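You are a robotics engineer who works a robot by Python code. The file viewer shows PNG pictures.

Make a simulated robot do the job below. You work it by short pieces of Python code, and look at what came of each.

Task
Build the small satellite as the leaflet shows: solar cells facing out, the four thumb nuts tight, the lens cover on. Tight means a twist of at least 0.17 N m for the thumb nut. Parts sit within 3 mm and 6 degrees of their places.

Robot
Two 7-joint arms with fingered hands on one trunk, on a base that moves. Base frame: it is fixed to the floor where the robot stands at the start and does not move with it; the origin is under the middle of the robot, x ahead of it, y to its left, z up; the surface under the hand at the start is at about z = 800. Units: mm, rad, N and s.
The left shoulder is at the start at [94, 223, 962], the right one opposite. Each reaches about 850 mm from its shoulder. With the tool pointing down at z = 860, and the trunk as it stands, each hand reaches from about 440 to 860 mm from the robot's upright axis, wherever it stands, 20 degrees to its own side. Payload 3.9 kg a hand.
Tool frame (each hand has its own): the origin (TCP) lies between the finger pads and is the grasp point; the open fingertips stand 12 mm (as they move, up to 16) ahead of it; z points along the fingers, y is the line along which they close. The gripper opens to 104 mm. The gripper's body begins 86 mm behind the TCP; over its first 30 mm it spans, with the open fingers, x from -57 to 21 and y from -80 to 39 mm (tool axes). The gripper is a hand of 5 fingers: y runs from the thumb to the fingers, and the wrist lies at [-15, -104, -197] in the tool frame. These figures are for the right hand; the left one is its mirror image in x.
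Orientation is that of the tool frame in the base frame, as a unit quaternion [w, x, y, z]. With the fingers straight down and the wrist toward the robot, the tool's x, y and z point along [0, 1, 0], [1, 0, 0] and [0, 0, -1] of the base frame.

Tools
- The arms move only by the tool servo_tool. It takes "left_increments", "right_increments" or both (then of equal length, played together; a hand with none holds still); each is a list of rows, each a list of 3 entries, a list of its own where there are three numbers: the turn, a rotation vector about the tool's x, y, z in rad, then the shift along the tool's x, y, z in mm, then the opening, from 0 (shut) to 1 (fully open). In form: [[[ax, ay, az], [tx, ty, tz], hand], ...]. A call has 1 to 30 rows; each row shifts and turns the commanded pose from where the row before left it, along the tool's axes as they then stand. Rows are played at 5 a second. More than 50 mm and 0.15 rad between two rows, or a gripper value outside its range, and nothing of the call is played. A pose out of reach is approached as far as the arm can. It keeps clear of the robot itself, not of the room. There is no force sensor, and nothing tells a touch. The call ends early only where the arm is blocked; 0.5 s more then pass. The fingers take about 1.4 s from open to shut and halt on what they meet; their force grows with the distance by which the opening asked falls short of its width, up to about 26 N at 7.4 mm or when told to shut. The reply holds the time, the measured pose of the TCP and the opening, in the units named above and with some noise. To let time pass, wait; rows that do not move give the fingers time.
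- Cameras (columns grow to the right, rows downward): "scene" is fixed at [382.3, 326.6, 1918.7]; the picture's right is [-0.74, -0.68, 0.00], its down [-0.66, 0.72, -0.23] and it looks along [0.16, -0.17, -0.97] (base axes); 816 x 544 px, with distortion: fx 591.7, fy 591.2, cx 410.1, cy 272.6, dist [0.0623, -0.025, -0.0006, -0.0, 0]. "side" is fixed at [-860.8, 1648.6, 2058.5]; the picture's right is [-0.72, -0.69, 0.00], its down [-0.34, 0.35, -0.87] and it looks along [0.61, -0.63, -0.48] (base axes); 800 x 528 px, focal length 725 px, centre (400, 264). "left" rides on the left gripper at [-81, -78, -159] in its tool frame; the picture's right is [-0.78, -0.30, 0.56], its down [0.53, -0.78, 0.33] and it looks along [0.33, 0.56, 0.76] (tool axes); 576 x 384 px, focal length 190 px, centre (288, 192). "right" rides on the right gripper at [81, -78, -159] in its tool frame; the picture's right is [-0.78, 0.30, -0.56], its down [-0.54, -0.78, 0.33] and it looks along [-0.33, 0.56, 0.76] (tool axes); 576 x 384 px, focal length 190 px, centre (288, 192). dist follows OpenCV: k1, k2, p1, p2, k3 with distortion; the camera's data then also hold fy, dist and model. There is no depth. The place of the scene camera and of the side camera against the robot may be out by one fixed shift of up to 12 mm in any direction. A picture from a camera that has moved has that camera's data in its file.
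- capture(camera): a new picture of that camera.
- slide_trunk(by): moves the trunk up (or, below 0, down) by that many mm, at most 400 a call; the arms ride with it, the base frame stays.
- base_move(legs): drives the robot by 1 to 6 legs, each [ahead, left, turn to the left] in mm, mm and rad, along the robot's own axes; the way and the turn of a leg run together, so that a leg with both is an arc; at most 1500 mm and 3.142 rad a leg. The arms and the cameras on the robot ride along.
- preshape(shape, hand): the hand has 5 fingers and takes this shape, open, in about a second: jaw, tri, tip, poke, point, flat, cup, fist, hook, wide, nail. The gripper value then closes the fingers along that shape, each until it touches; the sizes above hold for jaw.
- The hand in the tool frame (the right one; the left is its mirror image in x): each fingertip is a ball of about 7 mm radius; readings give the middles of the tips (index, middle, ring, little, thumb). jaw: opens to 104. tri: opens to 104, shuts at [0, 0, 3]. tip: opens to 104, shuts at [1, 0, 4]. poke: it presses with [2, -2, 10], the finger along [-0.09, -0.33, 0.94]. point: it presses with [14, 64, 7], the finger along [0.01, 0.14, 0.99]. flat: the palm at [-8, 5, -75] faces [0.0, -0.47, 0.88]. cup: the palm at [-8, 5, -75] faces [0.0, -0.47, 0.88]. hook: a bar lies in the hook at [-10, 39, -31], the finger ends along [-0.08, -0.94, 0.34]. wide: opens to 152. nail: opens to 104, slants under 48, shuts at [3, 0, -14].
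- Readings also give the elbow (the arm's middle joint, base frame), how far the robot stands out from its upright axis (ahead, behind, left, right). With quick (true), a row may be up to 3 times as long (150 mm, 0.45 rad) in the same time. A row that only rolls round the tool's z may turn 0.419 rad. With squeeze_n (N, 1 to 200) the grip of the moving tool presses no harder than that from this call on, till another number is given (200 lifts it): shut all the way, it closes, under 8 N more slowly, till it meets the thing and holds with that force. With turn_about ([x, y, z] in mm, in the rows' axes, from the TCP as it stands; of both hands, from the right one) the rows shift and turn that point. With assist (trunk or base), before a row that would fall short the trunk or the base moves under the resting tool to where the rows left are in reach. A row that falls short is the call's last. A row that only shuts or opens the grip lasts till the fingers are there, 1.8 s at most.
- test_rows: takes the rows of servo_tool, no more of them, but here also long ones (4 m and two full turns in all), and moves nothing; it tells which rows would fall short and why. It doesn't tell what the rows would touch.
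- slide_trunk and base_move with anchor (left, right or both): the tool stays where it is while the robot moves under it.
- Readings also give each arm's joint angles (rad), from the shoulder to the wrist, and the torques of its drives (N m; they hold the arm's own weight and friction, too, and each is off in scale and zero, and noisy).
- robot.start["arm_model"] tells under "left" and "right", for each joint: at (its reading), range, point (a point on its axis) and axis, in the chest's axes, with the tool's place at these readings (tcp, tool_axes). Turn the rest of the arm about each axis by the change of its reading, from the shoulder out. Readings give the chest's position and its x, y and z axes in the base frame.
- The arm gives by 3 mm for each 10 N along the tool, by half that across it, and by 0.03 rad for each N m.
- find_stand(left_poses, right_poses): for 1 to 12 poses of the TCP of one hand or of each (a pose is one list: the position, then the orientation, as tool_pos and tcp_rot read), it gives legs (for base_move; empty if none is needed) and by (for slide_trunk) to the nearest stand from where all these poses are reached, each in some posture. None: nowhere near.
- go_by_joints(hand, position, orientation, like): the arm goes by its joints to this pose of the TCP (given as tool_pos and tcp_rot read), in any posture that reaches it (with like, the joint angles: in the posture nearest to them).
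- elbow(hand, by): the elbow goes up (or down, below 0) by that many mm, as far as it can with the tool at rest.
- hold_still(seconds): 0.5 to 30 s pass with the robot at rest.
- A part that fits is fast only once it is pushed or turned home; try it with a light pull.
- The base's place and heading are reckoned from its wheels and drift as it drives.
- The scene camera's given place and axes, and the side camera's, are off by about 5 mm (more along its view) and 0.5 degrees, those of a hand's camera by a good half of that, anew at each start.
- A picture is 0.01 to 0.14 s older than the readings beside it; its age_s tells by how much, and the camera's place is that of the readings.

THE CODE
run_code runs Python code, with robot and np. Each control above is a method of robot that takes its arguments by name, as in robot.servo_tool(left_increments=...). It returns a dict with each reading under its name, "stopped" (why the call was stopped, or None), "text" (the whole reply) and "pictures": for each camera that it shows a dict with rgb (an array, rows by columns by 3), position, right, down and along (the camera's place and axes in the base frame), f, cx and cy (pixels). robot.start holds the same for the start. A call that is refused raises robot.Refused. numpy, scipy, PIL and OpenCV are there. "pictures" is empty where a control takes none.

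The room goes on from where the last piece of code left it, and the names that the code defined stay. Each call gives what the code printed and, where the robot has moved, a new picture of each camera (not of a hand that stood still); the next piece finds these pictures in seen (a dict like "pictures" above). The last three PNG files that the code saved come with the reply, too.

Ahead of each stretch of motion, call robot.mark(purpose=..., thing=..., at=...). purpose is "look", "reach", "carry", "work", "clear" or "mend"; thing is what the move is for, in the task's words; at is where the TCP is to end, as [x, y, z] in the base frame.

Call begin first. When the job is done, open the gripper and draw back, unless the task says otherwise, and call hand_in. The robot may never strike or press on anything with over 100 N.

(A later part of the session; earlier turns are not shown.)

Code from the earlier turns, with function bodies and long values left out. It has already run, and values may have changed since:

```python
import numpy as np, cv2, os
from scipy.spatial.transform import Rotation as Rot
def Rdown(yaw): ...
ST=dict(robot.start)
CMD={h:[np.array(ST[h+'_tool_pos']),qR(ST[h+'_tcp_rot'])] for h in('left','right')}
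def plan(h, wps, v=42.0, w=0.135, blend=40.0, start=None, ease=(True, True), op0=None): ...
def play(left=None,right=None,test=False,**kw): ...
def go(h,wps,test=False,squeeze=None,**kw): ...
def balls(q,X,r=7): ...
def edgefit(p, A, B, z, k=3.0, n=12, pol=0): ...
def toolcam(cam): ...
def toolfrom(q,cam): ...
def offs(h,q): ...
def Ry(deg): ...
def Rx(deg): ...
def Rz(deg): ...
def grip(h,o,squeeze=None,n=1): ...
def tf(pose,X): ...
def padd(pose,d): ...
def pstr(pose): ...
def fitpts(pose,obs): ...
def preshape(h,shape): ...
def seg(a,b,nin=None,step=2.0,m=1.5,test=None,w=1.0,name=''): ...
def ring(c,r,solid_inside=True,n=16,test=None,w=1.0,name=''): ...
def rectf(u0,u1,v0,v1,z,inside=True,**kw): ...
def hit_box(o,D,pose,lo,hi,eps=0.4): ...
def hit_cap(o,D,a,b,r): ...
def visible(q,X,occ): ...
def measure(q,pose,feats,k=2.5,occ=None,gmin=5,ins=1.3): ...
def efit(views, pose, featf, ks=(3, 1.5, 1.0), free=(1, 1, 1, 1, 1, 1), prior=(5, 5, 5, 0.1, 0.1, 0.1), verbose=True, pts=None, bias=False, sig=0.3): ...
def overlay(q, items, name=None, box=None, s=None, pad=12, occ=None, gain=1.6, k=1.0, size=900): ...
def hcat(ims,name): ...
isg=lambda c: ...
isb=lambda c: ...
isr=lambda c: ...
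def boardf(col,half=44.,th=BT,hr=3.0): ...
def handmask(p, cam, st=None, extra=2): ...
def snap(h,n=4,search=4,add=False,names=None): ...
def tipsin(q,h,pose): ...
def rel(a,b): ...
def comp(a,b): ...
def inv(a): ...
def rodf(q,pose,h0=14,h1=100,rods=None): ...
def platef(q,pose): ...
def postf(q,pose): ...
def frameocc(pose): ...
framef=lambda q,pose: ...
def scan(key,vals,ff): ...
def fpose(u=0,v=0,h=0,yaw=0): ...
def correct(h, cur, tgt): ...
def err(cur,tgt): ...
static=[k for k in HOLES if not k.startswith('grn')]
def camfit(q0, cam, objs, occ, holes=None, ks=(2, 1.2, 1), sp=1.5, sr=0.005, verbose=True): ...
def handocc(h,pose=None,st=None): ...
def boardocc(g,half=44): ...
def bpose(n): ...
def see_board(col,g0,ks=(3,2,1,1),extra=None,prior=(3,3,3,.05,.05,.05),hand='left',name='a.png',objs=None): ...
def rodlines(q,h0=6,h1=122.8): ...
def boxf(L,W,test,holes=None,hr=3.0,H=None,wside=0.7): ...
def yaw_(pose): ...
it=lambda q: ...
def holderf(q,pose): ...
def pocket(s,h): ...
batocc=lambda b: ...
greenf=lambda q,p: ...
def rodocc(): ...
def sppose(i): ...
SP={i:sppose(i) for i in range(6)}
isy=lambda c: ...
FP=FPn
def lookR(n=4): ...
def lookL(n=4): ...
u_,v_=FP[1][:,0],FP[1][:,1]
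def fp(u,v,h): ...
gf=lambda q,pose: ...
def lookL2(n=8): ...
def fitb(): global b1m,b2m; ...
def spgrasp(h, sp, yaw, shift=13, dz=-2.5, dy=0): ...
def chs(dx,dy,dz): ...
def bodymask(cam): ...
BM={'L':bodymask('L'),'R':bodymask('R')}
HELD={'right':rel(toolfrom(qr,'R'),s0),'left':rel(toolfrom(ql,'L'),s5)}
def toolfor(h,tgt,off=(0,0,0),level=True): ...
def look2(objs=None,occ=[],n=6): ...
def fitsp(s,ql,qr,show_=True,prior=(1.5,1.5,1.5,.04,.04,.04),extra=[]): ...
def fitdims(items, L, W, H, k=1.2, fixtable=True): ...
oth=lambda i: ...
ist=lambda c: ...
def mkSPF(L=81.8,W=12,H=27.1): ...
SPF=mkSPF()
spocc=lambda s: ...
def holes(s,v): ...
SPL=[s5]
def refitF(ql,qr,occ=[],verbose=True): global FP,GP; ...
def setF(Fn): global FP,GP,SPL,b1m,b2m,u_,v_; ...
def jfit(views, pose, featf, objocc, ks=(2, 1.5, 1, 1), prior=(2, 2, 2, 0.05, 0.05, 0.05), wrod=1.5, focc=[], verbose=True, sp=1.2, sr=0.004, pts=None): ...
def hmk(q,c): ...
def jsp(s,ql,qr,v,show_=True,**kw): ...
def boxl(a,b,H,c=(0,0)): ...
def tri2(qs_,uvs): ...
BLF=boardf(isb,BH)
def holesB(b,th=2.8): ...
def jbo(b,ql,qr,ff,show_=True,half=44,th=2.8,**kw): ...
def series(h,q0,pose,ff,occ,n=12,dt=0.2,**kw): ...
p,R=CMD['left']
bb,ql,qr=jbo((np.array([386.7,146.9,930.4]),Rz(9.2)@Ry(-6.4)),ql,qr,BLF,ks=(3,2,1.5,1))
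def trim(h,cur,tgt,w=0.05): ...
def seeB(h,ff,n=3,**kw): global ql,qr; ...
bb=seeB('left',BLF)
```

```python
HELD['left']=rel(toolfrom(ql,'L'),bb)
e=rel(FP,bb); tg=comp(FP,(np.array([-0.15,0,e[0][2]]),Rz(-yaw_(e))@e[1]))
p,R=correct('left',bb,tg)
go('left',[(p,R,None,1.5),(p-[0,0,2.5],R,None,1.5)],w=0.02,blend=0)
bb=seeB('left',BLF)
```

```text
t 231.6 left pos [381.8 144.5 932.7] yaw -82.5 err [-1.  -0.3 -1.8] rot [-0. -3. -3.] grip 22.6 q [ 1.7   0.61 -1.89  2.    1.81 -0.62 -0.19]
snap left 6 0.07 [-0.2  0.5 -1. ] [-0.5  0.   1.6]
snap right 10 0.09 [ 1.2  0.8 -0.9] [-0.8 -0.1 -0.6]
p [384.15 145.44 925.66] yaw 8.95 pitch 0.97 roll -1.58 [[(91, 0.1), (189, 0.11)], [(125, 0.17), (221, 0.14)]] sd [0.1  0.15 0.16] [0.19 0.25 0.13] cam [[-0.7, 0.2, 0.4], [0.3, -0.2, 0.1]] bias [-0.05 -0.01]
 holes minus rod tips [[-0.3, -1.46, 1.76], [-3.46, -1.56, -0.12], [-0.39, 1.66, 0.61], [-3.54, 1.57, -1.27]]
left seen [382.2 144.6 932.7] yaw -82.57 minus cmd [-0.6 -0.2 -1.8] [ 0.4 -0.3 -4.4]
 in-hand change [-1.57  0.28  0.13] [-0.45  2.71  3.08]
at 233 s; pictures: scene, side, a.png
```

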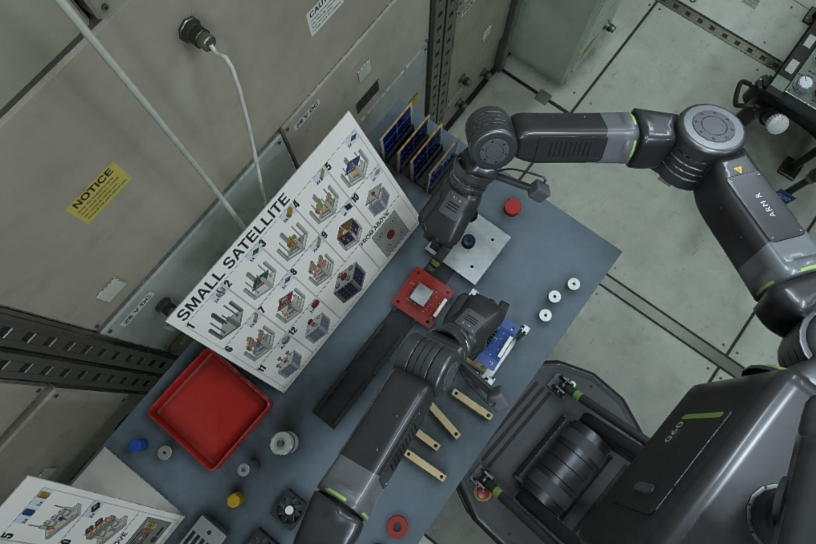

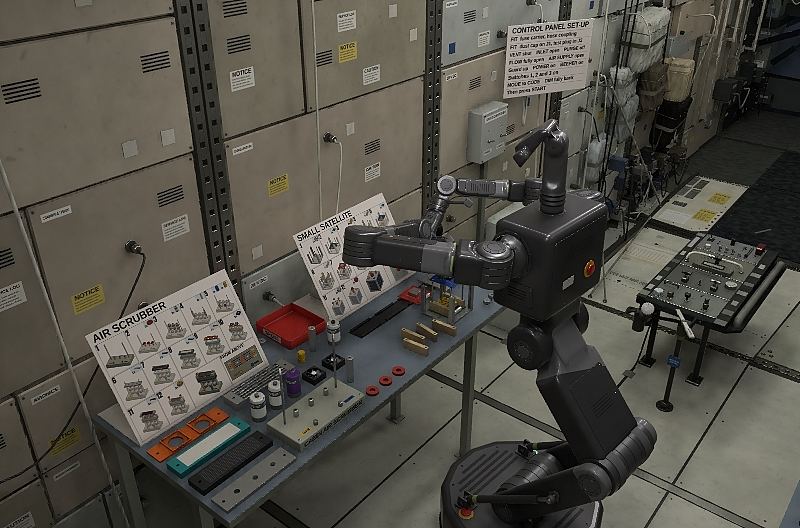

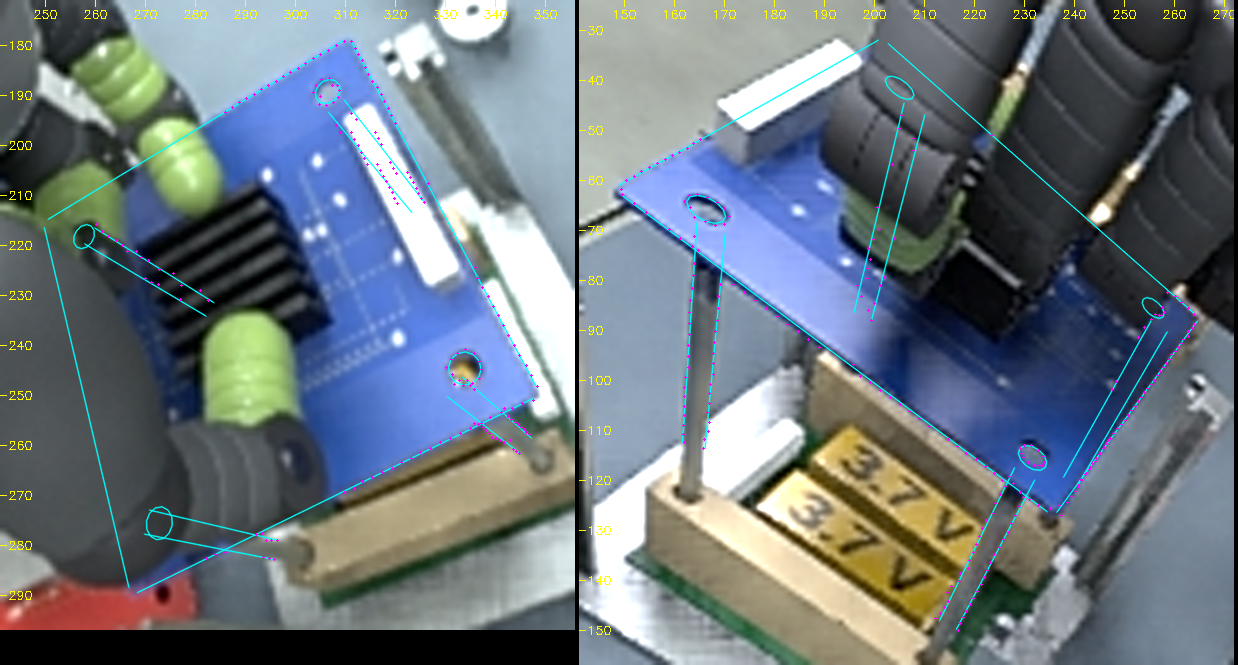

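```python
HELD['left']=rel(toolfrom(ql,'L'),bb)
print(ST['left_fingertips'])
p,R=CMD['left']
robot.mark(purpose='mend',thing='blue board',at=[float(x) for x in p+[0,0,4]])
play(left=[(p,R,0.15)]*3+[(p+[0,0,2],R,0.15),(p+[0,0,4.5],R,0.15),(p+[0,0,4.5],R,0.15)],squeeze_n=7); print(ST['left_fingertips'])
bb=seeB('left',BLF,ks=(4,3,2,1.5,1)); print(tipsin(ql,'left',comp(bb,(np.array([0,0,16.]),np.eye(3))))[[0,4]])
o=series('left',ql,bb,BLF,hmk(ql,'L'),n=5,dt=0.05)
```

```text
[[-2.8, 18.7, -12.9], [8.5, -2.8, -58.4], [25.0, -4.4, -65.6], [37.1, -6.6, -70.9], [-2.5, -21.7, -14.4]]
t 234.3 left pos [381.2 144.9 938. ] yaw -82.5 err [-1.6  0.1 -1. ] rot [ 0. -5. -3.] grip 22.5 q [ 1.7   0.62 -1.89  2.01  1.82 -0.62 -0.19]
[[-1.6, 18.8, -12.5], [8.5, -2.8, -58.4], [25.0, -4.4, -65.6], [37.1, -6.6, -70.9], [-2.3, -21.4, -13.7]]
snap left 7 0.09 [ 1.2 -1.1 -0.3] [ 1.6 -0.5 -1.5]
snap right 11 0.14 [ 1.4  1.4 -0.8] [ 0.6 -0.4  1.1]
p [385.36 145.99 929.85] yaw 7.81 pitch -2.44 roll -1.50 [[(89, 0.14), (199, 0.11)], [(129, 0.19), (225, 0.13)]] sd [0.12 0.15 0.17] [0.17 0.23 0.13] cam [[-1.0, -0.4, 0.3], [-0.2, -0.1, -0.1]] bias [-0.02  0.02]
 holes minus rod tips [[0.39, -0.39, 3.87], [-1.3, -0.43, 2.1], [0.31, 1.38, 6.77], [-1.39, 1.34, 5.0]]
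left seen [382.4 145.  937.3] yaw -82.57 minus cmd [-0.4  0.2 -1.6] [ 0.2 -1.4 -4.4]
 in-hand change [ 1.04  0.   -0.46] [ 0.09 -3.32 -1.23]
[[ -1.9 -19.2   4.6]
 [ -2.1  21.    4.9]]
0.0 p [385.44 145.91 930.  ] yaw 8.24 pitch -3.41 roll -1.56
1.87 p [385.42 145.9  929.99] yaw 8.27 pitch -3.50 roll -1.53
2.7 p [385.39 145.98 930.02] yaw 8.33 pitch -3.47 roll -1.57
3.37 p [385.39 145.91 930.  ] yaw 8.20 pitch -3.28 roll -1.49
3.99 p [385.4  145.92 929.99] yaw 8.30 pitch -3.61 roll -1.64
at 238 s; pictures: scene, left, side, a.png
```

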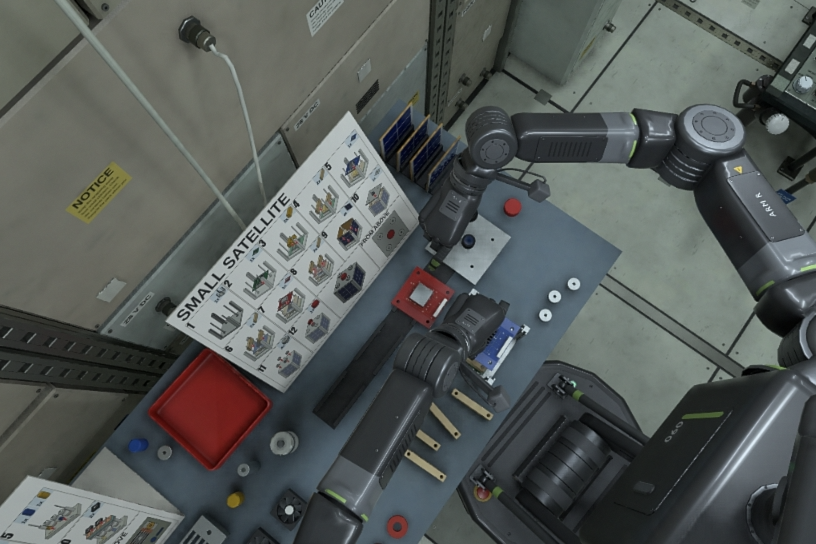

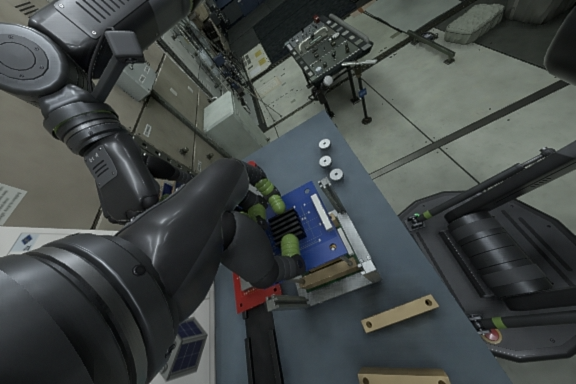

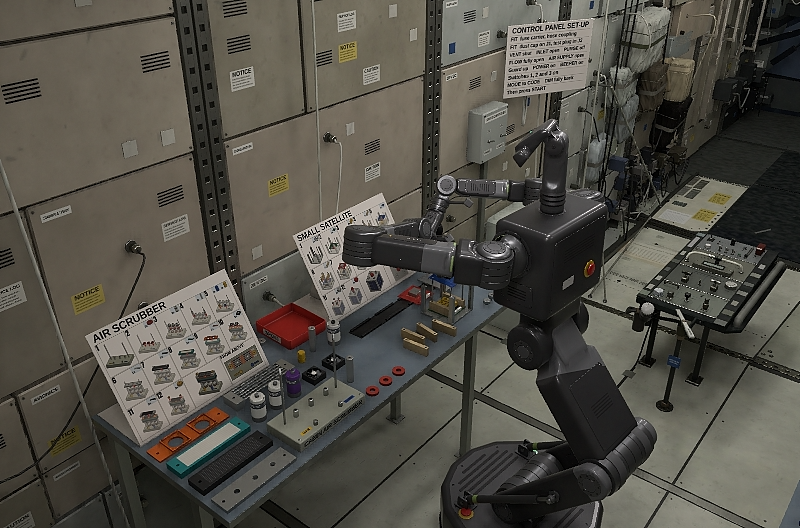

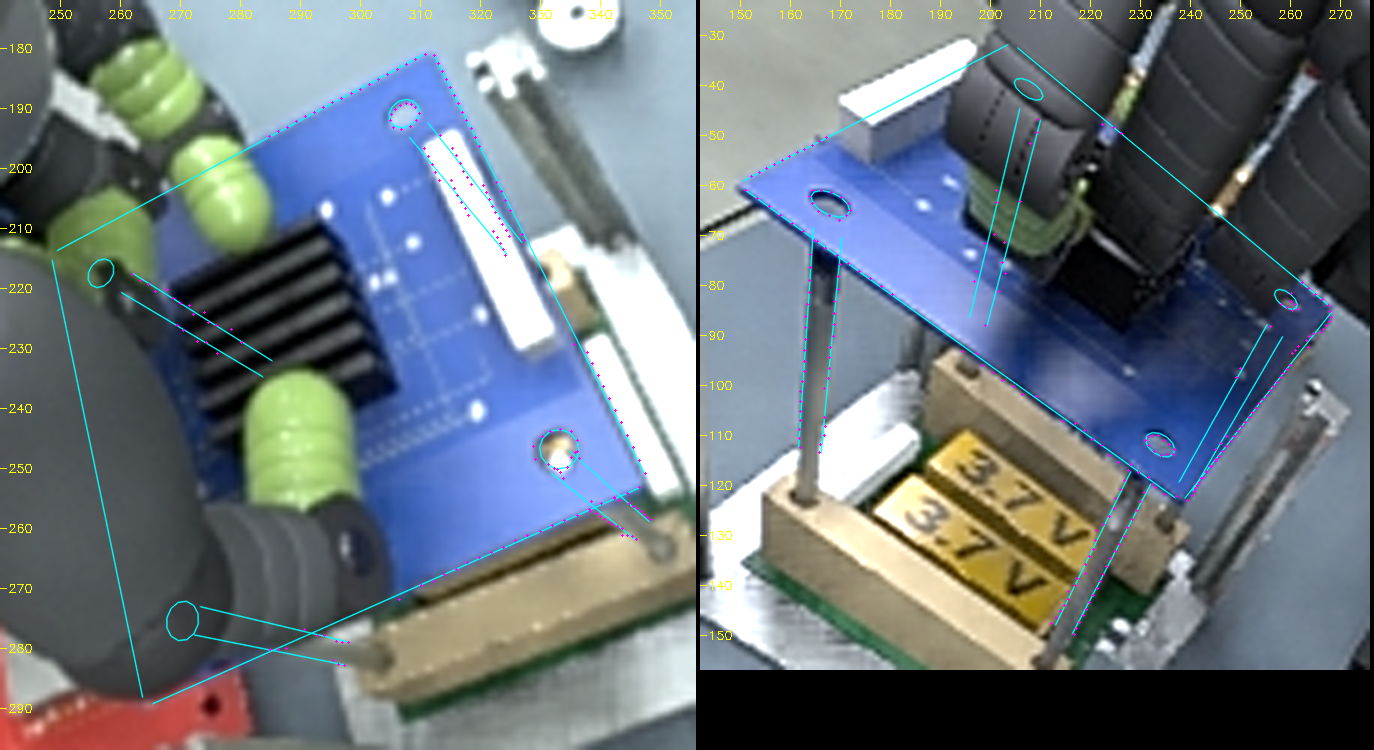

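```python
def flat_target(b,du=0,dv=0,dh=0,dyaw=0,th=2.8):
    e=rel(FP,b); Rn=Rz(-yaw_(e)+dyaw)@e[1]; c=Rn@np.array([0,0,-th])
    return comp(FP,(np.array([du-c[0],dv-c[1],e[0][2]+dh]),Rn))
trim('left',bb,flat_target(bb,dh=-0.8),w=0.02)
bb=seeB('left',BLF)
```

```text
t 240.7 left pos [383.8 144.3 936.3] yaw -83.7 err [ 0.5 -0.1 -1.9] rot [0. 3. 3.] grip 22.5 q [ 1.69  0.61 -1.87  1.99  1.85 -0.64 -0.23]
snap left 8 0.06 [ 1.  -0.1  0.1] [-0.8  2.6 -0.8]
snap right 11 0.12 [ 1.3  0.5 -0.7] [-2.3 -0.8 -0.7]
p [386.61 144.98 929.81] yaw 6.39 pitch -2.69 roll -1.27 [[(86, 0.13), (198, 0.1)], [(136, 0.19), (219, 0.13)]] sd [0.11 0.14 0.16] [0.18 0.25 0.14] cam [[0.0, -0.3, 0.3], [0.3, -0.1, 0.0]] bias [0.01 0.  ]
 holes minus rod tips [[0.69, -0.7, 3.56], [0.67, -0.71, 2.05], [0.61, -0.61, 6.75], [0.6, -0.63, 5.24]]
left seen [383.4 143.9 936.5] yaw -83.73 minus cmd [ 0.  -0.5 -1.6] [0.4 2.1 1.3]
 in-hand change [0.33 0.11 0.74] [ 0.18 -0.44 -0.26]
at 242 s; pictures: scene, side, a.png
```

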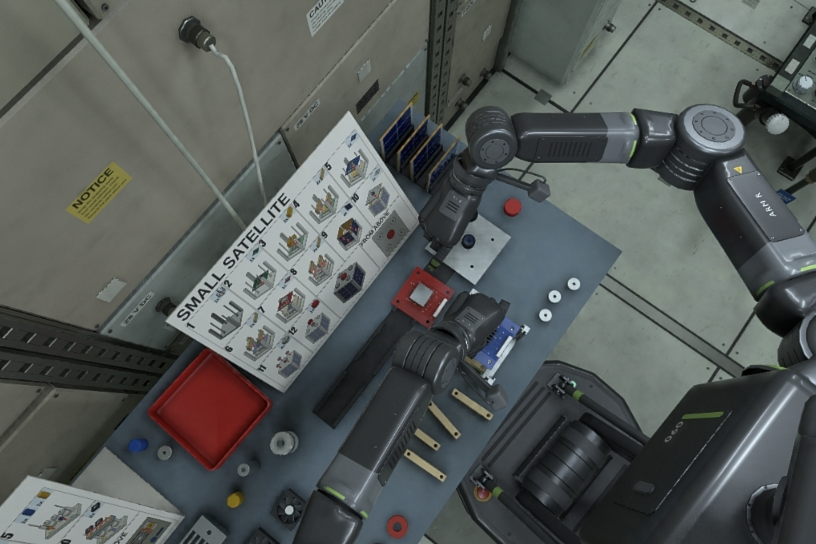

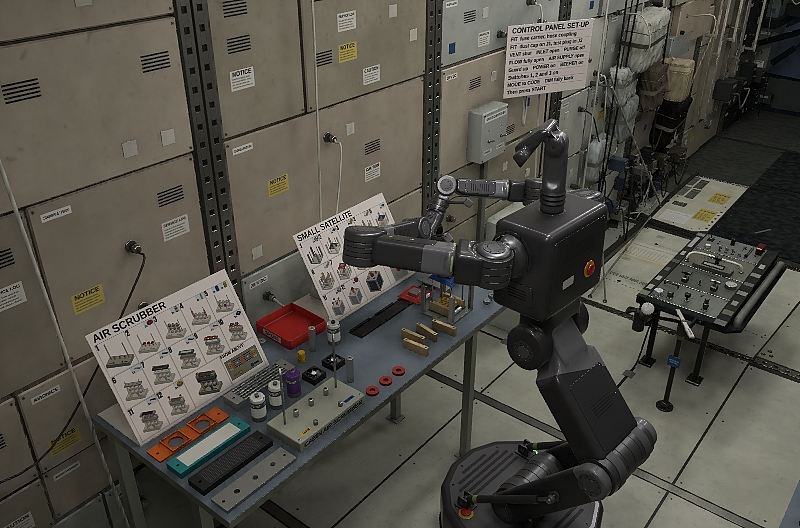

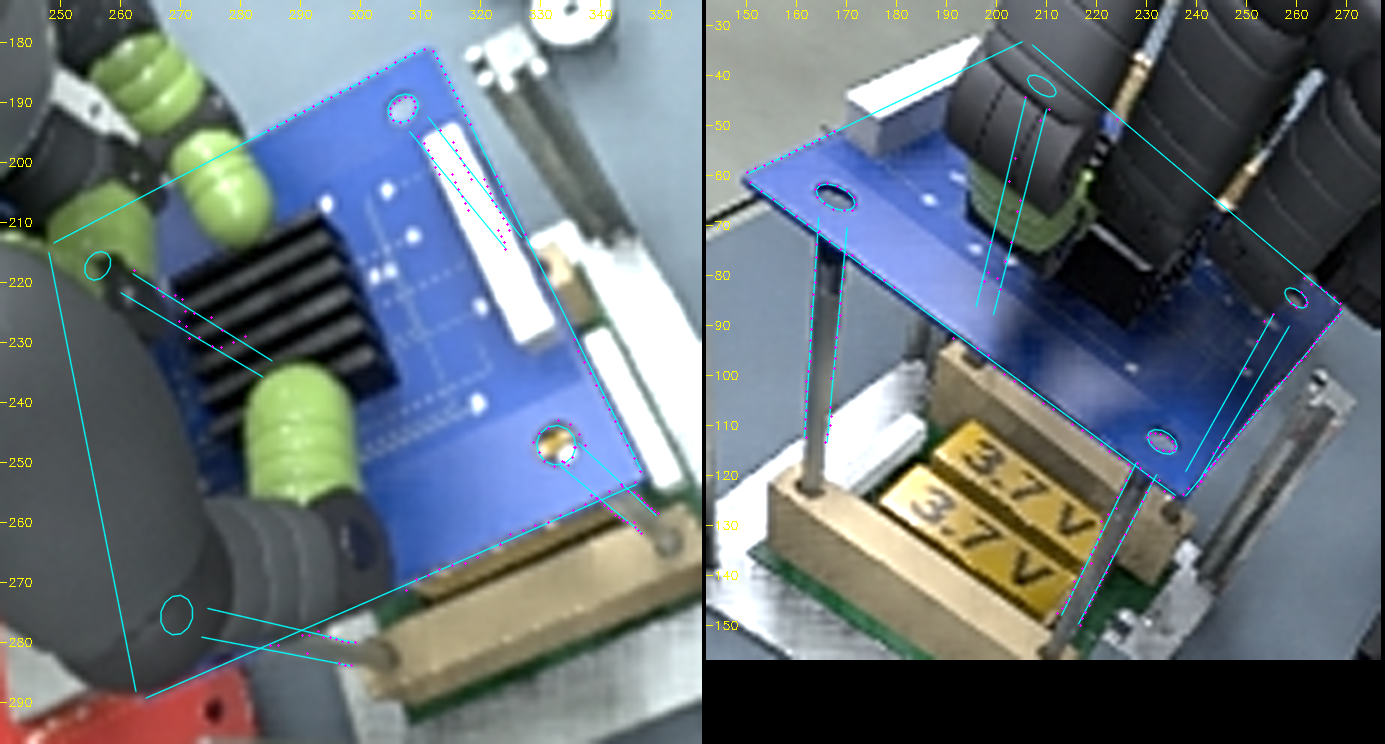

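```python
HELD['left']=rel(toolfrom(ql,'L'),bb)
p,R=CMD['left']; p=p-0.25*u_+0.4*v_
robot.mark(purpose='carry',thing='blue board',at=[float(x) for x in fp(-2,0,53)])
go('left',[(p-[0,0,1],R,None,1.5),(p-[0,0,9.5],R,None,2)],blend=0)
print(ST['left_joint torques'])
bb=seeB('left',BLF,ks=(4,3,2,1.5,1))
```

```text
t 243.6 left pos [381.  144.6 926.9] yaw -83.8 err [-2.1 -0.2 -1.8] rot [-0.  1.  1.] grip 22.5 q [ 1.67  0.61 -1.88  1.99  1.83 -0.63 -0.23]
[12.62, -0.4, 6.95, -0.29, 0.24, 0.92, -0.07]
snap left 8 0.05 [ 0.6  0.1 -0.1] [ 0.5  1.9 -0.3]
snap right 11 0.13 [ 1.5  2.9 -0.8] [ 5.  -0.7  3.6]
p [385.82 145.3  918.95] yaw 6.67 pitch -2.13 roll -2.32 [[(83, 0.17), (185, 0.11)], [(124, 0.15), (220, 0.16)]] sd [0.1  0.15 0.18] [0.22 0.25 0.13] cam [[-0.2, 0.2, 0.2], [-0.4, -1.0, -0.1]] bias [-0.11  0.02]
 holes minus rod tips [[0.06, -0.49, -6.35], [-0.27, -0.54, -9.1], [0.01, -0.06, -3.83], [-0.31, -0.12, -6.58]]
left seen [382.6 144.6 927. ] yaw -83.76 minus cmd [-0.4 -0.2 -1.6] [-0.   2.6  0.7]
 in-hand change [-0.15 -0.29 -1.35] [-1.01  0.52  0.34]
at 245 s; pictures: scene, left, side, a.png
```

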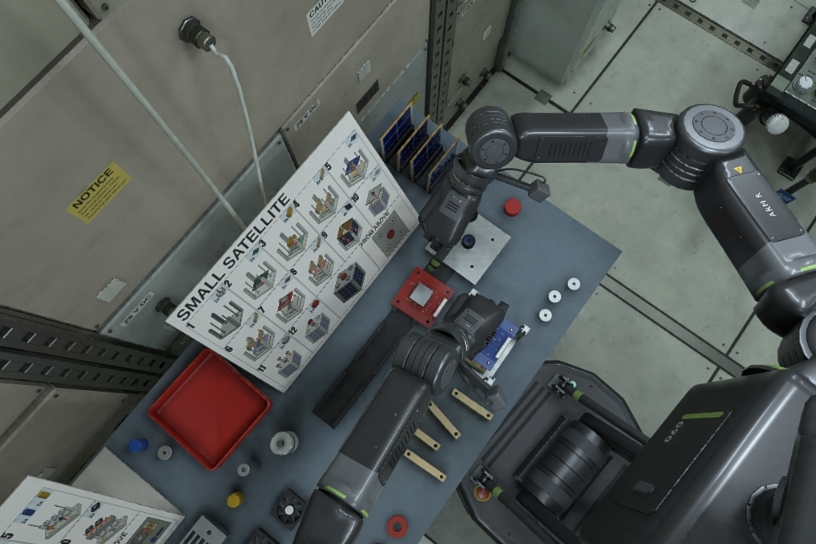

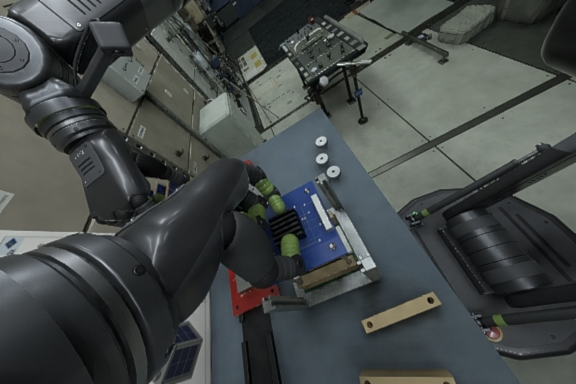

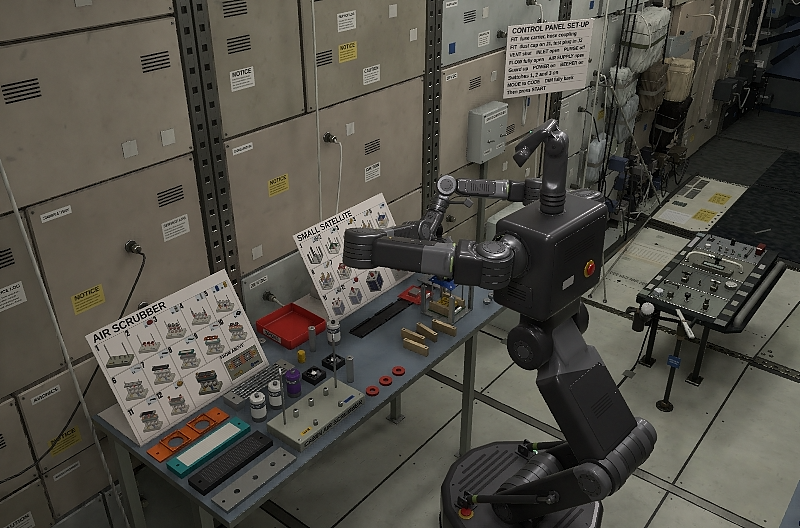

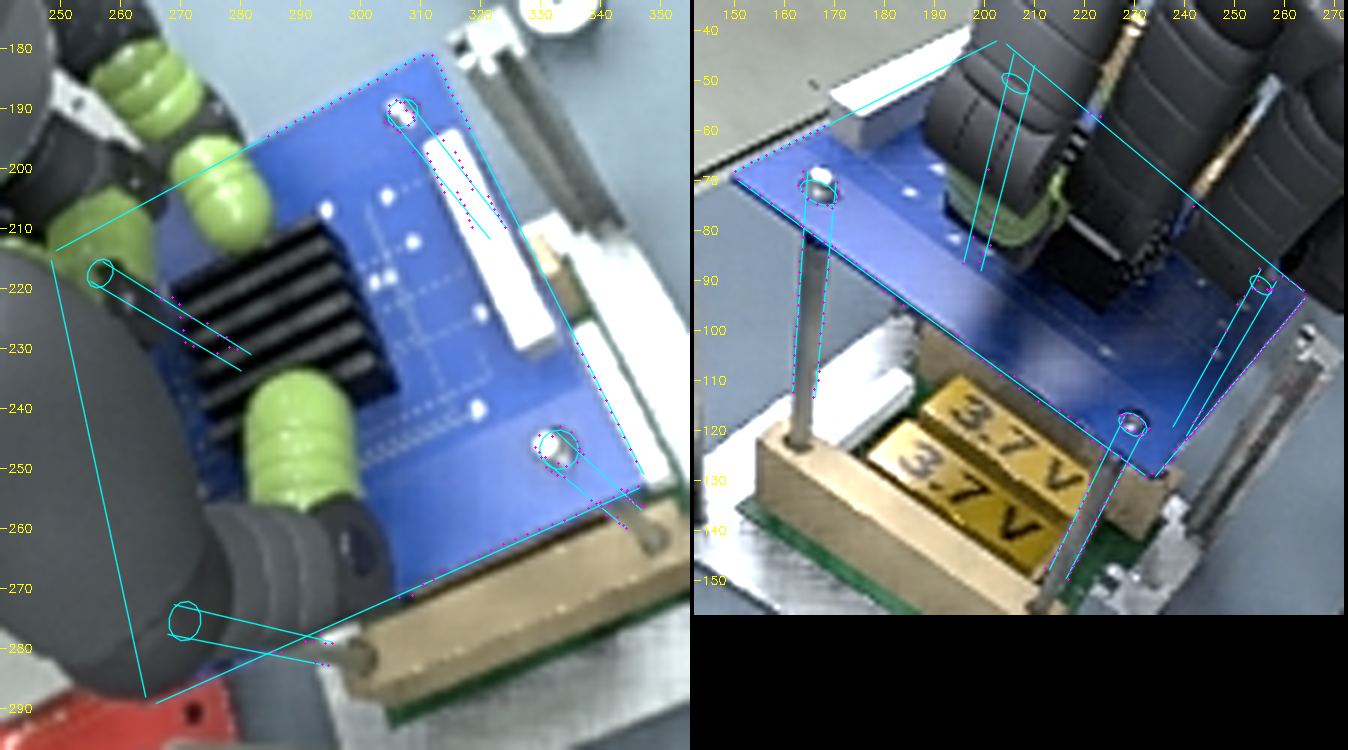

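```python
HELD['left']=rel(toolfrom(ql,'L'),bb)
T=toolfrom(ql,'L'); hb=rel(FP,bb)[0][2]; dz=43+3.5-hb
Tn=(T[0]+[0,0,dz],T[1])
for a in(34,-34):
    for b in(34,-34): print((a,b),[((fp(a,b,h)-Tn[0])@Tn[1]).round(0).tolist() for h in(122.8,100)])
print(np.degrees(Rot.from_matrix(T[1]@Rdown(-83.7).T).as_rotvec()@FP[1]))
```

```text
(34, 34) [[25.0, -31.0, -75.0], [29.0, -32.0, -53.0]]
(34, -34) [[26.0, 37.0, -72.0], [30.0, 36.0, -49.0]]
(-34, 34) [[-42.0, -31.0, -64.0], [-38.0, -32.0, -41.0]]
(-34, -34) [[-41.0, 37.0, -61.0], [-37.0, 36.0, -38.0]]
[-2.92016486  9.4604035  -0.30634361]
at 245 s; pictures: none, as the robot has not moved
```

```python
Rb=Rz(0.1)@Ry(-4.0)@Rx(-2.8)
tg=lambda h:comp(FP,(np.array([0.1,0.1,h]),Rb))
w1=correct('left',bb,tg(hb-14)); w2=correct('left',bb,tg(43+6.5+12)); w3=correct('left',bb,tg(43+6.5))
go('left',[(*w1,None,8),(*w2,None,18),(*w3,None,6)],blend=0)
print(ST['left_joint torques'])
ql=snap('left',3); qr=snap('right',3); offs('left',ql)
bb,ql,qr=jbo(comp(toolfrom(ql,'L'),HELD['left']),ql,qr,BLF,ks=(4,3,2,1.5,1)); print(rel(FP,bb)[0])
```

```text
t 248.5 left pos [382.  144.2 855.7] yaw -84.2 err [-1.  -1.  -3.2] rot [-2.  3. -1.] grip 22.5 q [ 1.54  0.58 -1.97  1.92  1.68 -0.5  -0.26]
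[12.85, -0.18, 6.82, 1.2, 0.14, 0.9, 0.03]
snap left 7 0.07 [ 1.   0.4 -0.6] [0.6 0.8 0.1]
snap right 10 0.22 [ 1.6  0.1 -0.5] [-3.9 -1.9 -1.2]
left seen [382.3 145.4 856.3] yaw -84.25 minus cmd [-0.7  0.3 -2.6] [-3.   3.8 -1.2]
p [385.86 146.36 848.77] yaw 6.17 pitch -4.81 roll -2.98 [[(49, 0.15), (186, 0.1)], [(83, 0.29), (187, 0.15)]] sd [0.18 0.14 0.38] [0.51 0.4  0.27] cam [[-0.5, -0.3, 0.0], [-0.2, 0.8, -0.5]] bias [-0.06 -0.04]
 holes minus rod tips [[0.04, 0.84, -77.72], [0.51, 0.74, -81.25], [-0.19, 0.67, -72.02], [0.27, 0.58, -75.55]]
[-0.07810846  0.85230826 48.95177656]
at 250 s; pictures: scene, left, side, a.png
```

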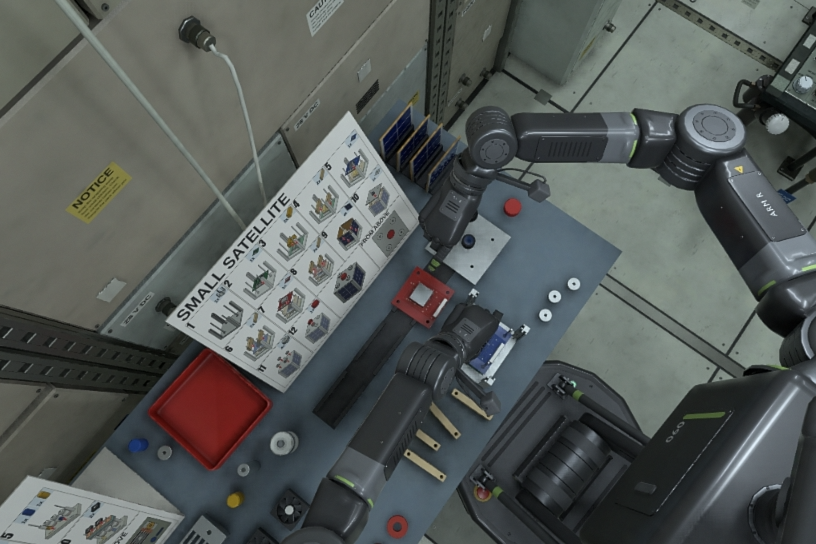

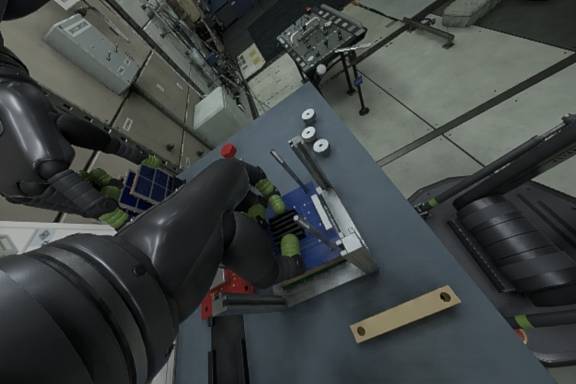

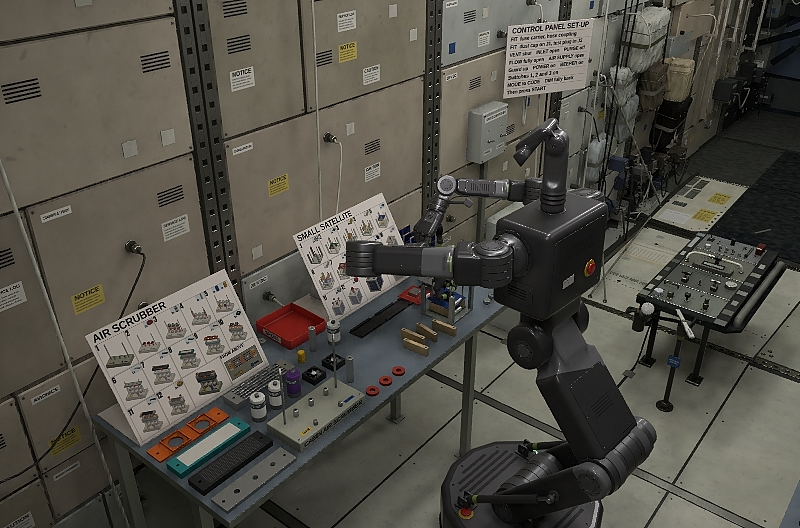

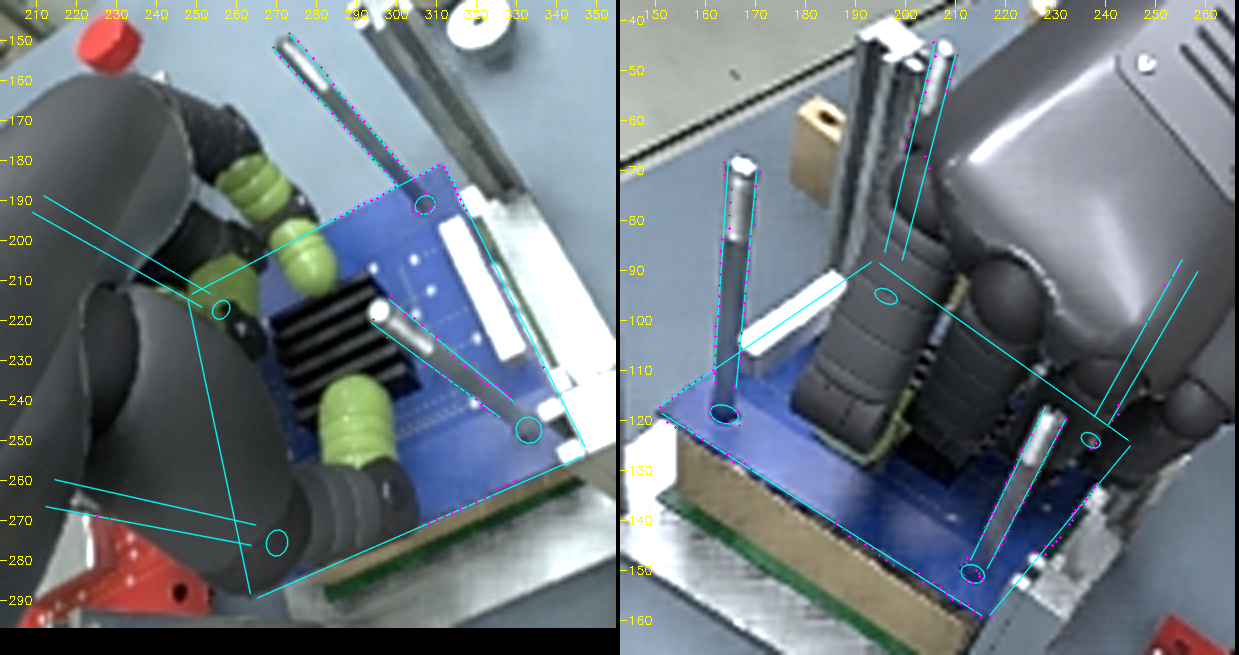

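```python
p,R=CMD['left']
go('left',[(p-[0,0,2.5],R,None,3)])
robot.mark(purpose='clear',thing='blue board',at=[float(x) for x in p+[0,0,90]])
grip('left',0.35,200)
g4=spgrasp('left',SP[4],yaw_(SP[4])-90); p,R=CMD['left']
wps=[((p[0],p[1],942),None,None,26),((340,270,942),Rdown(-81),0.6),((g4[0][0],g4[0][1],885),g4[1],0.85)]
tr=plan('left',wps,blend=[10,50])
for t in tr: print(rel(FP,t[:2])[0].round(0),end=' ')
robot.mark(purpose='reach',thing='spacer',at=[float(x) for x in g4[0]])
play(left=tr); preshape('left','jaw')
ql=snap('left',5); offs('left',ql); qr=snap('right',5)
oc=[x for t in SPL for x in spocc(t)]
FPn=refitF(ql,qr,oc+boardocc(fpose(0,0,43)))
bb=efit([(ql,hmk(ql,'L')+frameocc(FP)+rodocc()),(qr,hmk(qr,'R')+frameocc(FP)+rodocc())],fpose(0,0,43),BLF,ks=(3,2,1)); err(bb,fpose(0,0,43))
s4=efit([(ql,BM['L'])],SP[4],SPF,ks=(2,1,1),free=(1,1,0,0,0,1))
hcat([overlay(qr,[(bb,BLF(qr,bb))],None,k=1,pad=40,size=700),overlay(ql,[(s4,SPF(ql,s4))],None,k=1,pad=20,size=600)],'a.png')
```

```text
t 252.2 left pos [382.9 143.6 854.8] yaw -84.4 err [-0.1 -1.6 -1.6] rot [-2.  3. -3.] grip 22.5 q [ 1.54  0.58 -1.97  1.92  1.68 -0.5  -0.26]
t 253.8 left pos [382.5 144.  854.8] yaw -84.2 err [-0.5 -1.2 -1.6] rot [-2.  3. -1.] grip 36.6 q [ 1.54  0.58 -1.97  1.92  1.68 -0.5  -0.26]
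[[-0.6, 25.9, -14.0], [8.9, -3.8, -48.1], [25.2, -5.9, -56.2], [36.8, -8.0, -61.4], [-1.6, -25.8, -13.7]]
[-3.  0. 65.] [-3.  0. 88.] [ -3.   0. 113.] [ -3.   1. 138.] [-12.  38. 142.] [-20.  77. 142.] [-29. 117. 139.] [-38. 154. 127.] [-47. 189. 109.] [-54. 221.  92.] [-57. 233.  85.] t 256.6 left pos [301.1 370.8 883.5] yaw -80.2 err [-2.5  0.1 -1.5] rot [-0.  2. -7.] grip 87.8 q [ 1.7   1.45 -2.12  2.34  1.69 -0.7  -0.71]
jaw 96.0 [[-6.1, 56.2, 2.6], [11.9, 56.3, 4.3], [27.2, 54.6, 1.7], [43.3, 49.5, -15.2], [-0.2, -58.2, 1.8]]
snap left 6 0.08 [ 1.2  1.3 -0.8] [ 0.9  1.4 -0.4]
left seen [302.3 371.2 884.2] yaw -80.17 minus cmd [-1.3  0.5 -0.8] [-1.7  5.1 -6.1]
snap right 16 0.14 [ 1.   1.6 -0.2] [ 0.1  0.5 -1.3]
p [385.84 145.51 799.81] yaw 6.29 pitch 0.00 roll 0.00 n,med [(219, 0.18), (262, 0.15)] sd [0.04 0.06 0.  ] [0.   0.   0.04] 
p [386.01 146.85 841.46] yaw 7.91 pitch 0.84 roll 0.33 n,med [(85, 0.28), (95, 0.2)] sd [0.19 0.18 0.13] [0.21 0.28 0.24] 
  error u,v,h [ 0.12  1.33 -1.36] rot deg [0.32 0.84 1.59]
p [313.05 370.24 826.21] yaw 9.19 pitch 0.00 roll 0.00 n,med [(83, 0.08)] sd [0.23 0.13 0.  ] [0.   0.   0.29]
at 259 s; pictures: scene, left, side, a.png
```

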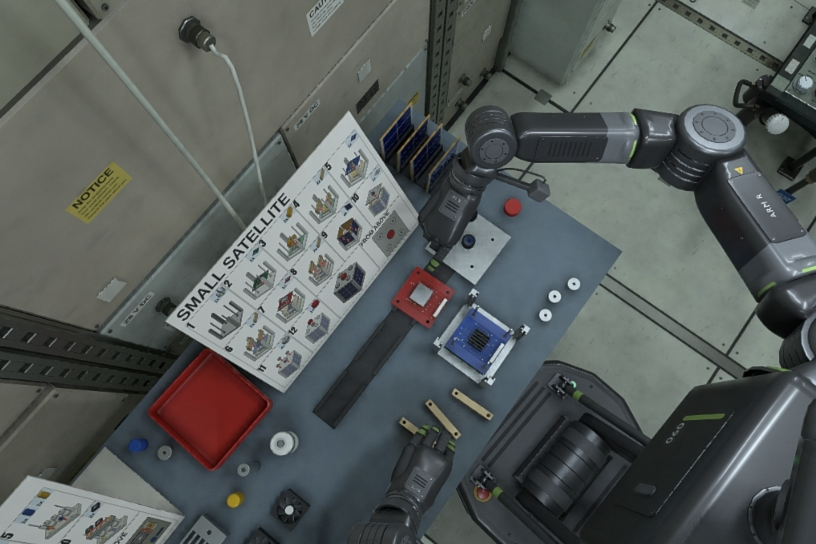

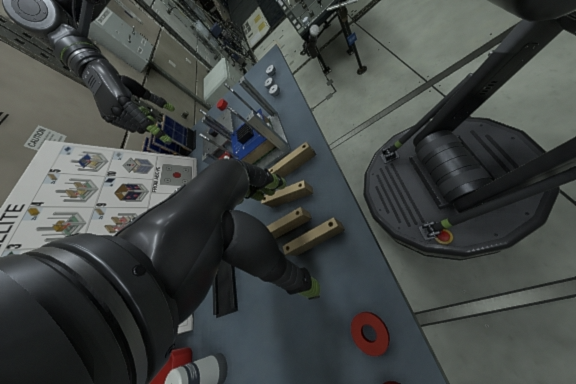

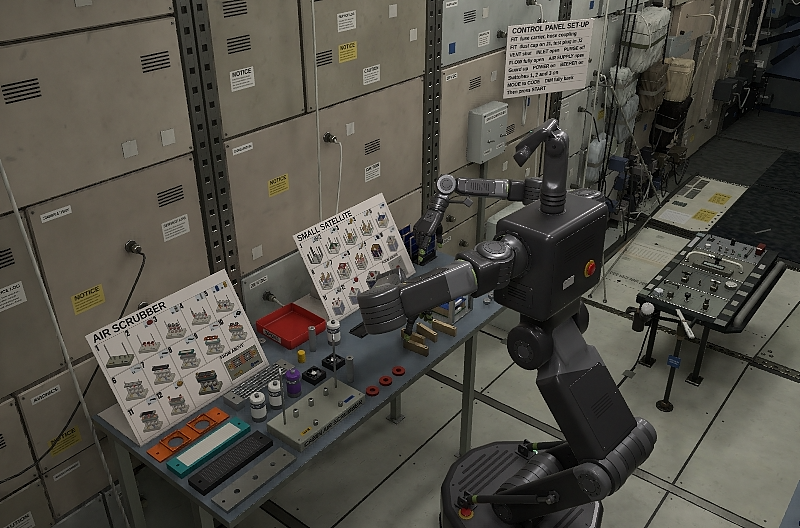

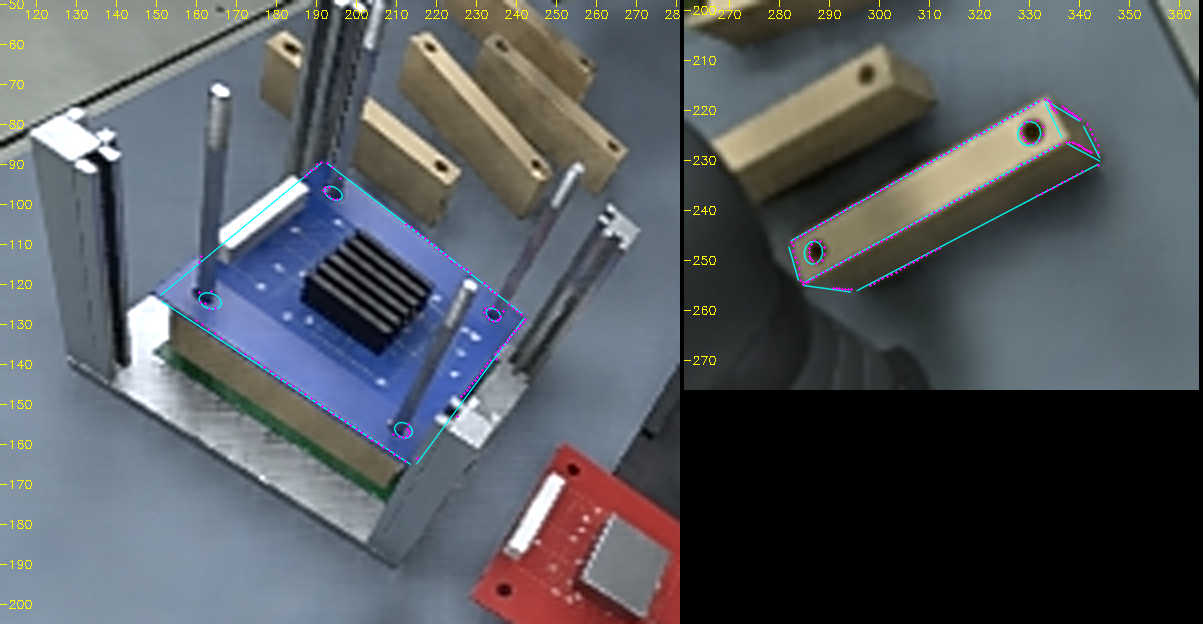

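```python
for n in('sp4a','sp4b'): static.remove(n)
BLU=fpose(0,0,43)
def pick_spacer(i,s,oL,squeeze=9,open_=0.2):
    global ql
    g=spgrasp('left',s,yaw_(s)-90)
    go('left',[(g[0]-oL+[0,0,26],g[1],open_),(g[0]-oL,g[1],open_,10)],blend=0)
    ql=snap('left',4); offs('left',ql)
    s=efit([(ql,BM['L'])],s,SPF,ks=(2,1,1),free=(1,1,0,0,0,1)); tp=tipsin(ql,'left',s); print(tp)
    return s,tp
s4,tp=pick_spacer(4,s4,np.array([-0.6,0.4,-0.9]))
if abs(tp[0,1]+tp[4,1])<4 and -7.5<tp[0,2]<-4.5:
    grip('left',0.05,9)
    ql=snap('left',4); s4=efit([(ql,BM['L'])],s4,SPF,ks=(4,3,2,1,1),free=(1,1,0,0,0,1)); s4=efit([(ql,BM['L'])],s4,SPF,ks=(1.5,1),prior=(2,2,.3,.02,.01,.05))
    HELD['left']=rel(toolfrom(ql,'L'),s4); print(tipsin(ql,'left',s4))
overlay(ql,[(s4,SPF(ql,s4))],'a.png',k=1,pad=20,size=600);
```

```text
t 263.7 left pos [300.  366.7 828.4] yaw -80.6 err [-0.8 -1.1  3.8] rot [-12.  -5.   4.] grip 20.3 q [ 1.55  1.36 -2.17  2.26  1.6  -0.53 -0.75]
snap left 7 0.12 [ 1.8 -0.9 -0.2] [-2.  -3.8  1.2]
left seen [300.4 368.1 829.4] yaw -80.58 minus cmd [-0.4  0.4  4.8] [-12.5 -12.2   4.1]
p [311.82 370.54 826.21] yaw 9.20 pitch 0.00 roll 0.00 n,med [(115, 0.12)] sd [0.09 0.12 0.  ] [0.   0.   0.24] 
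[[-17.7 -17.3  -0.4]
 [ -0.5 -15.3   0.6]
 [ 16.3 -17.9   3.3]
 [ 31.4 -19.8  16.1]
 [-11.3  18.1  -0.4]]
at 264 s; pictures: scene, left, side, a.png
```

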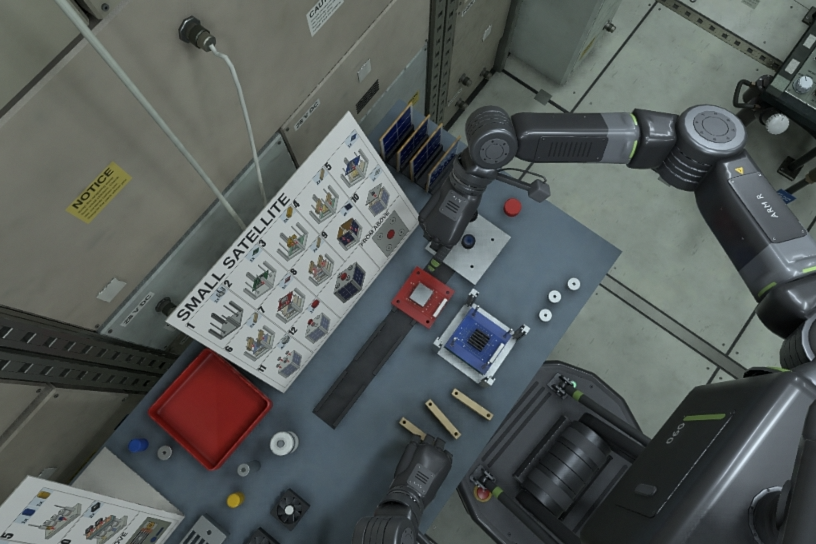

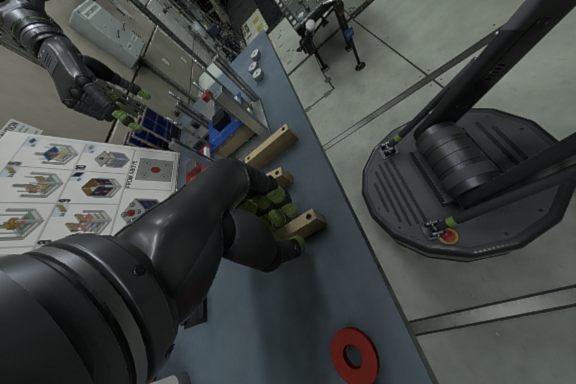

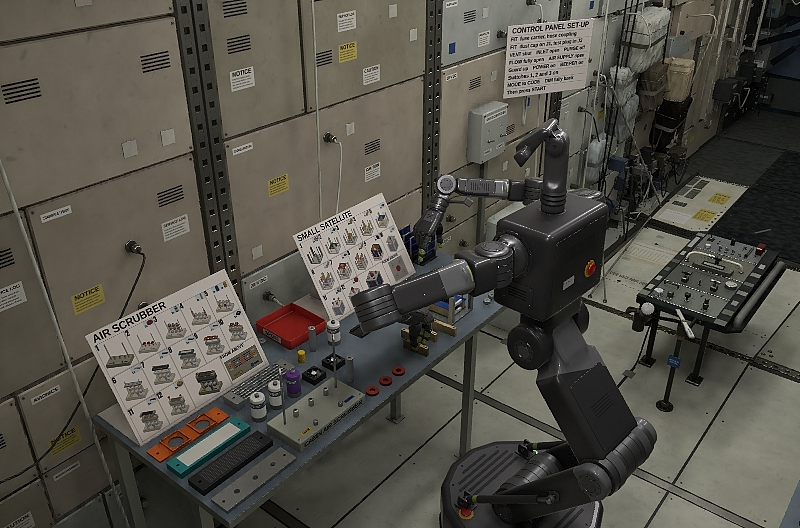

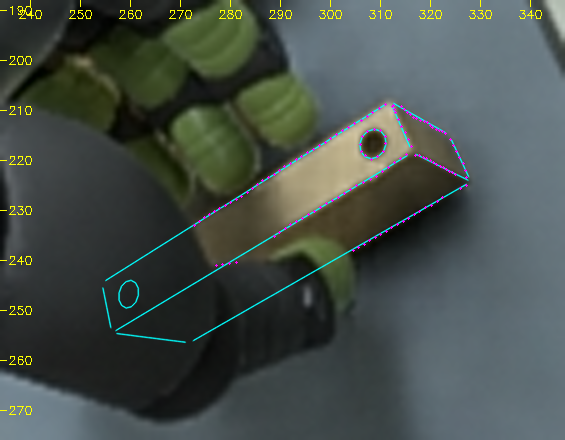

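```python
print(rel(s4,SP[3])[0],[rel(s4,(tf(SP[3],(a,6,0)).reshape(3),np.eye(3)))[0].round(1) for a in(-41,0)])
def spgrasp2(s,tilt,shift=13,dv=0.3,dz=-2.2):
    Rs=Rz(yaw_(s)); R=Rs@Rx(-tilt)@Rdown(-90); return (s[0]+Rs@np.array([-shift,dv,dz]),R)
oL=np.array([-0.6,0.4,-0.9]); g=spgrasp2(s4,8,shift=15)
p,R=CMD['left']
robot.mark(purpose='mend',thing='spacer',at=[float(x) for x in g[0]])
go('left',[(p+[0,0,7],R,0.2,5),(g[0]-oL+[0,0,5],g[1],0.155,4),(g[0]-oL,g[1],0.155,3)],blend=0,w=0.08)
print(ST['left_joint torques'])
ql=snap('left',4); offs('left',ql)
s4=efit([(ql,BM['L'])],s4,SPF,ks=(2,1,1),free=(1,1,0,0,0,1)); tp=tipsin(ql,'left',s4); print(tp)
overlay(ql,[(s4,SPF(ql,s4)),(SP[3],SPF(ql,SP[3]))],'a.png',k=0,pad=20,size=800);
```

```text
[ 35.98487984 -39.50956194   0.05408478] [array([ -4.7, -31.9,   0.1]), array([ 36.2, -33.5,   0.1])]
t 266.6 left pos [297.2 367.  824.5] yaw -80.9 err [-0.4 -1.  -0.4] rot [-3. -1. -2.] grip 15.6 q [ 1.47  1.42 -2.14  2.21  1.94 -0.45 -1.15]
[4.33, -0.29, 4.27, 1.89, 0.05, 0.48, 0.01]
snap left 6 0.12 [ 0.1 -0.5  0.1] [-0.8 -1.   0. ]
left seen [297.4 366.9 824.6] yaw -80.88 minus cmd [-0.2 -1.2 -0.3] [-5.1 -0.4 -1.4]
p [311.78 369.93 826.21] yaw 9.52 pitch 0.00 roll 0.00 n,med [(112, 0.08)] sd [0.08 0.14 0.  ] [0.   0.   0.29] 
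[[-20.6 -15.8  -3.3]
 [ -3.3 -15.3  -2.5]
 [ 12.3 -16.5   0.2]
 [ 26.9 -16.9  13.2]
 [-14.9  14.6  -6.6]]
at 267 s; pictures: scene, left, side, a.png
```

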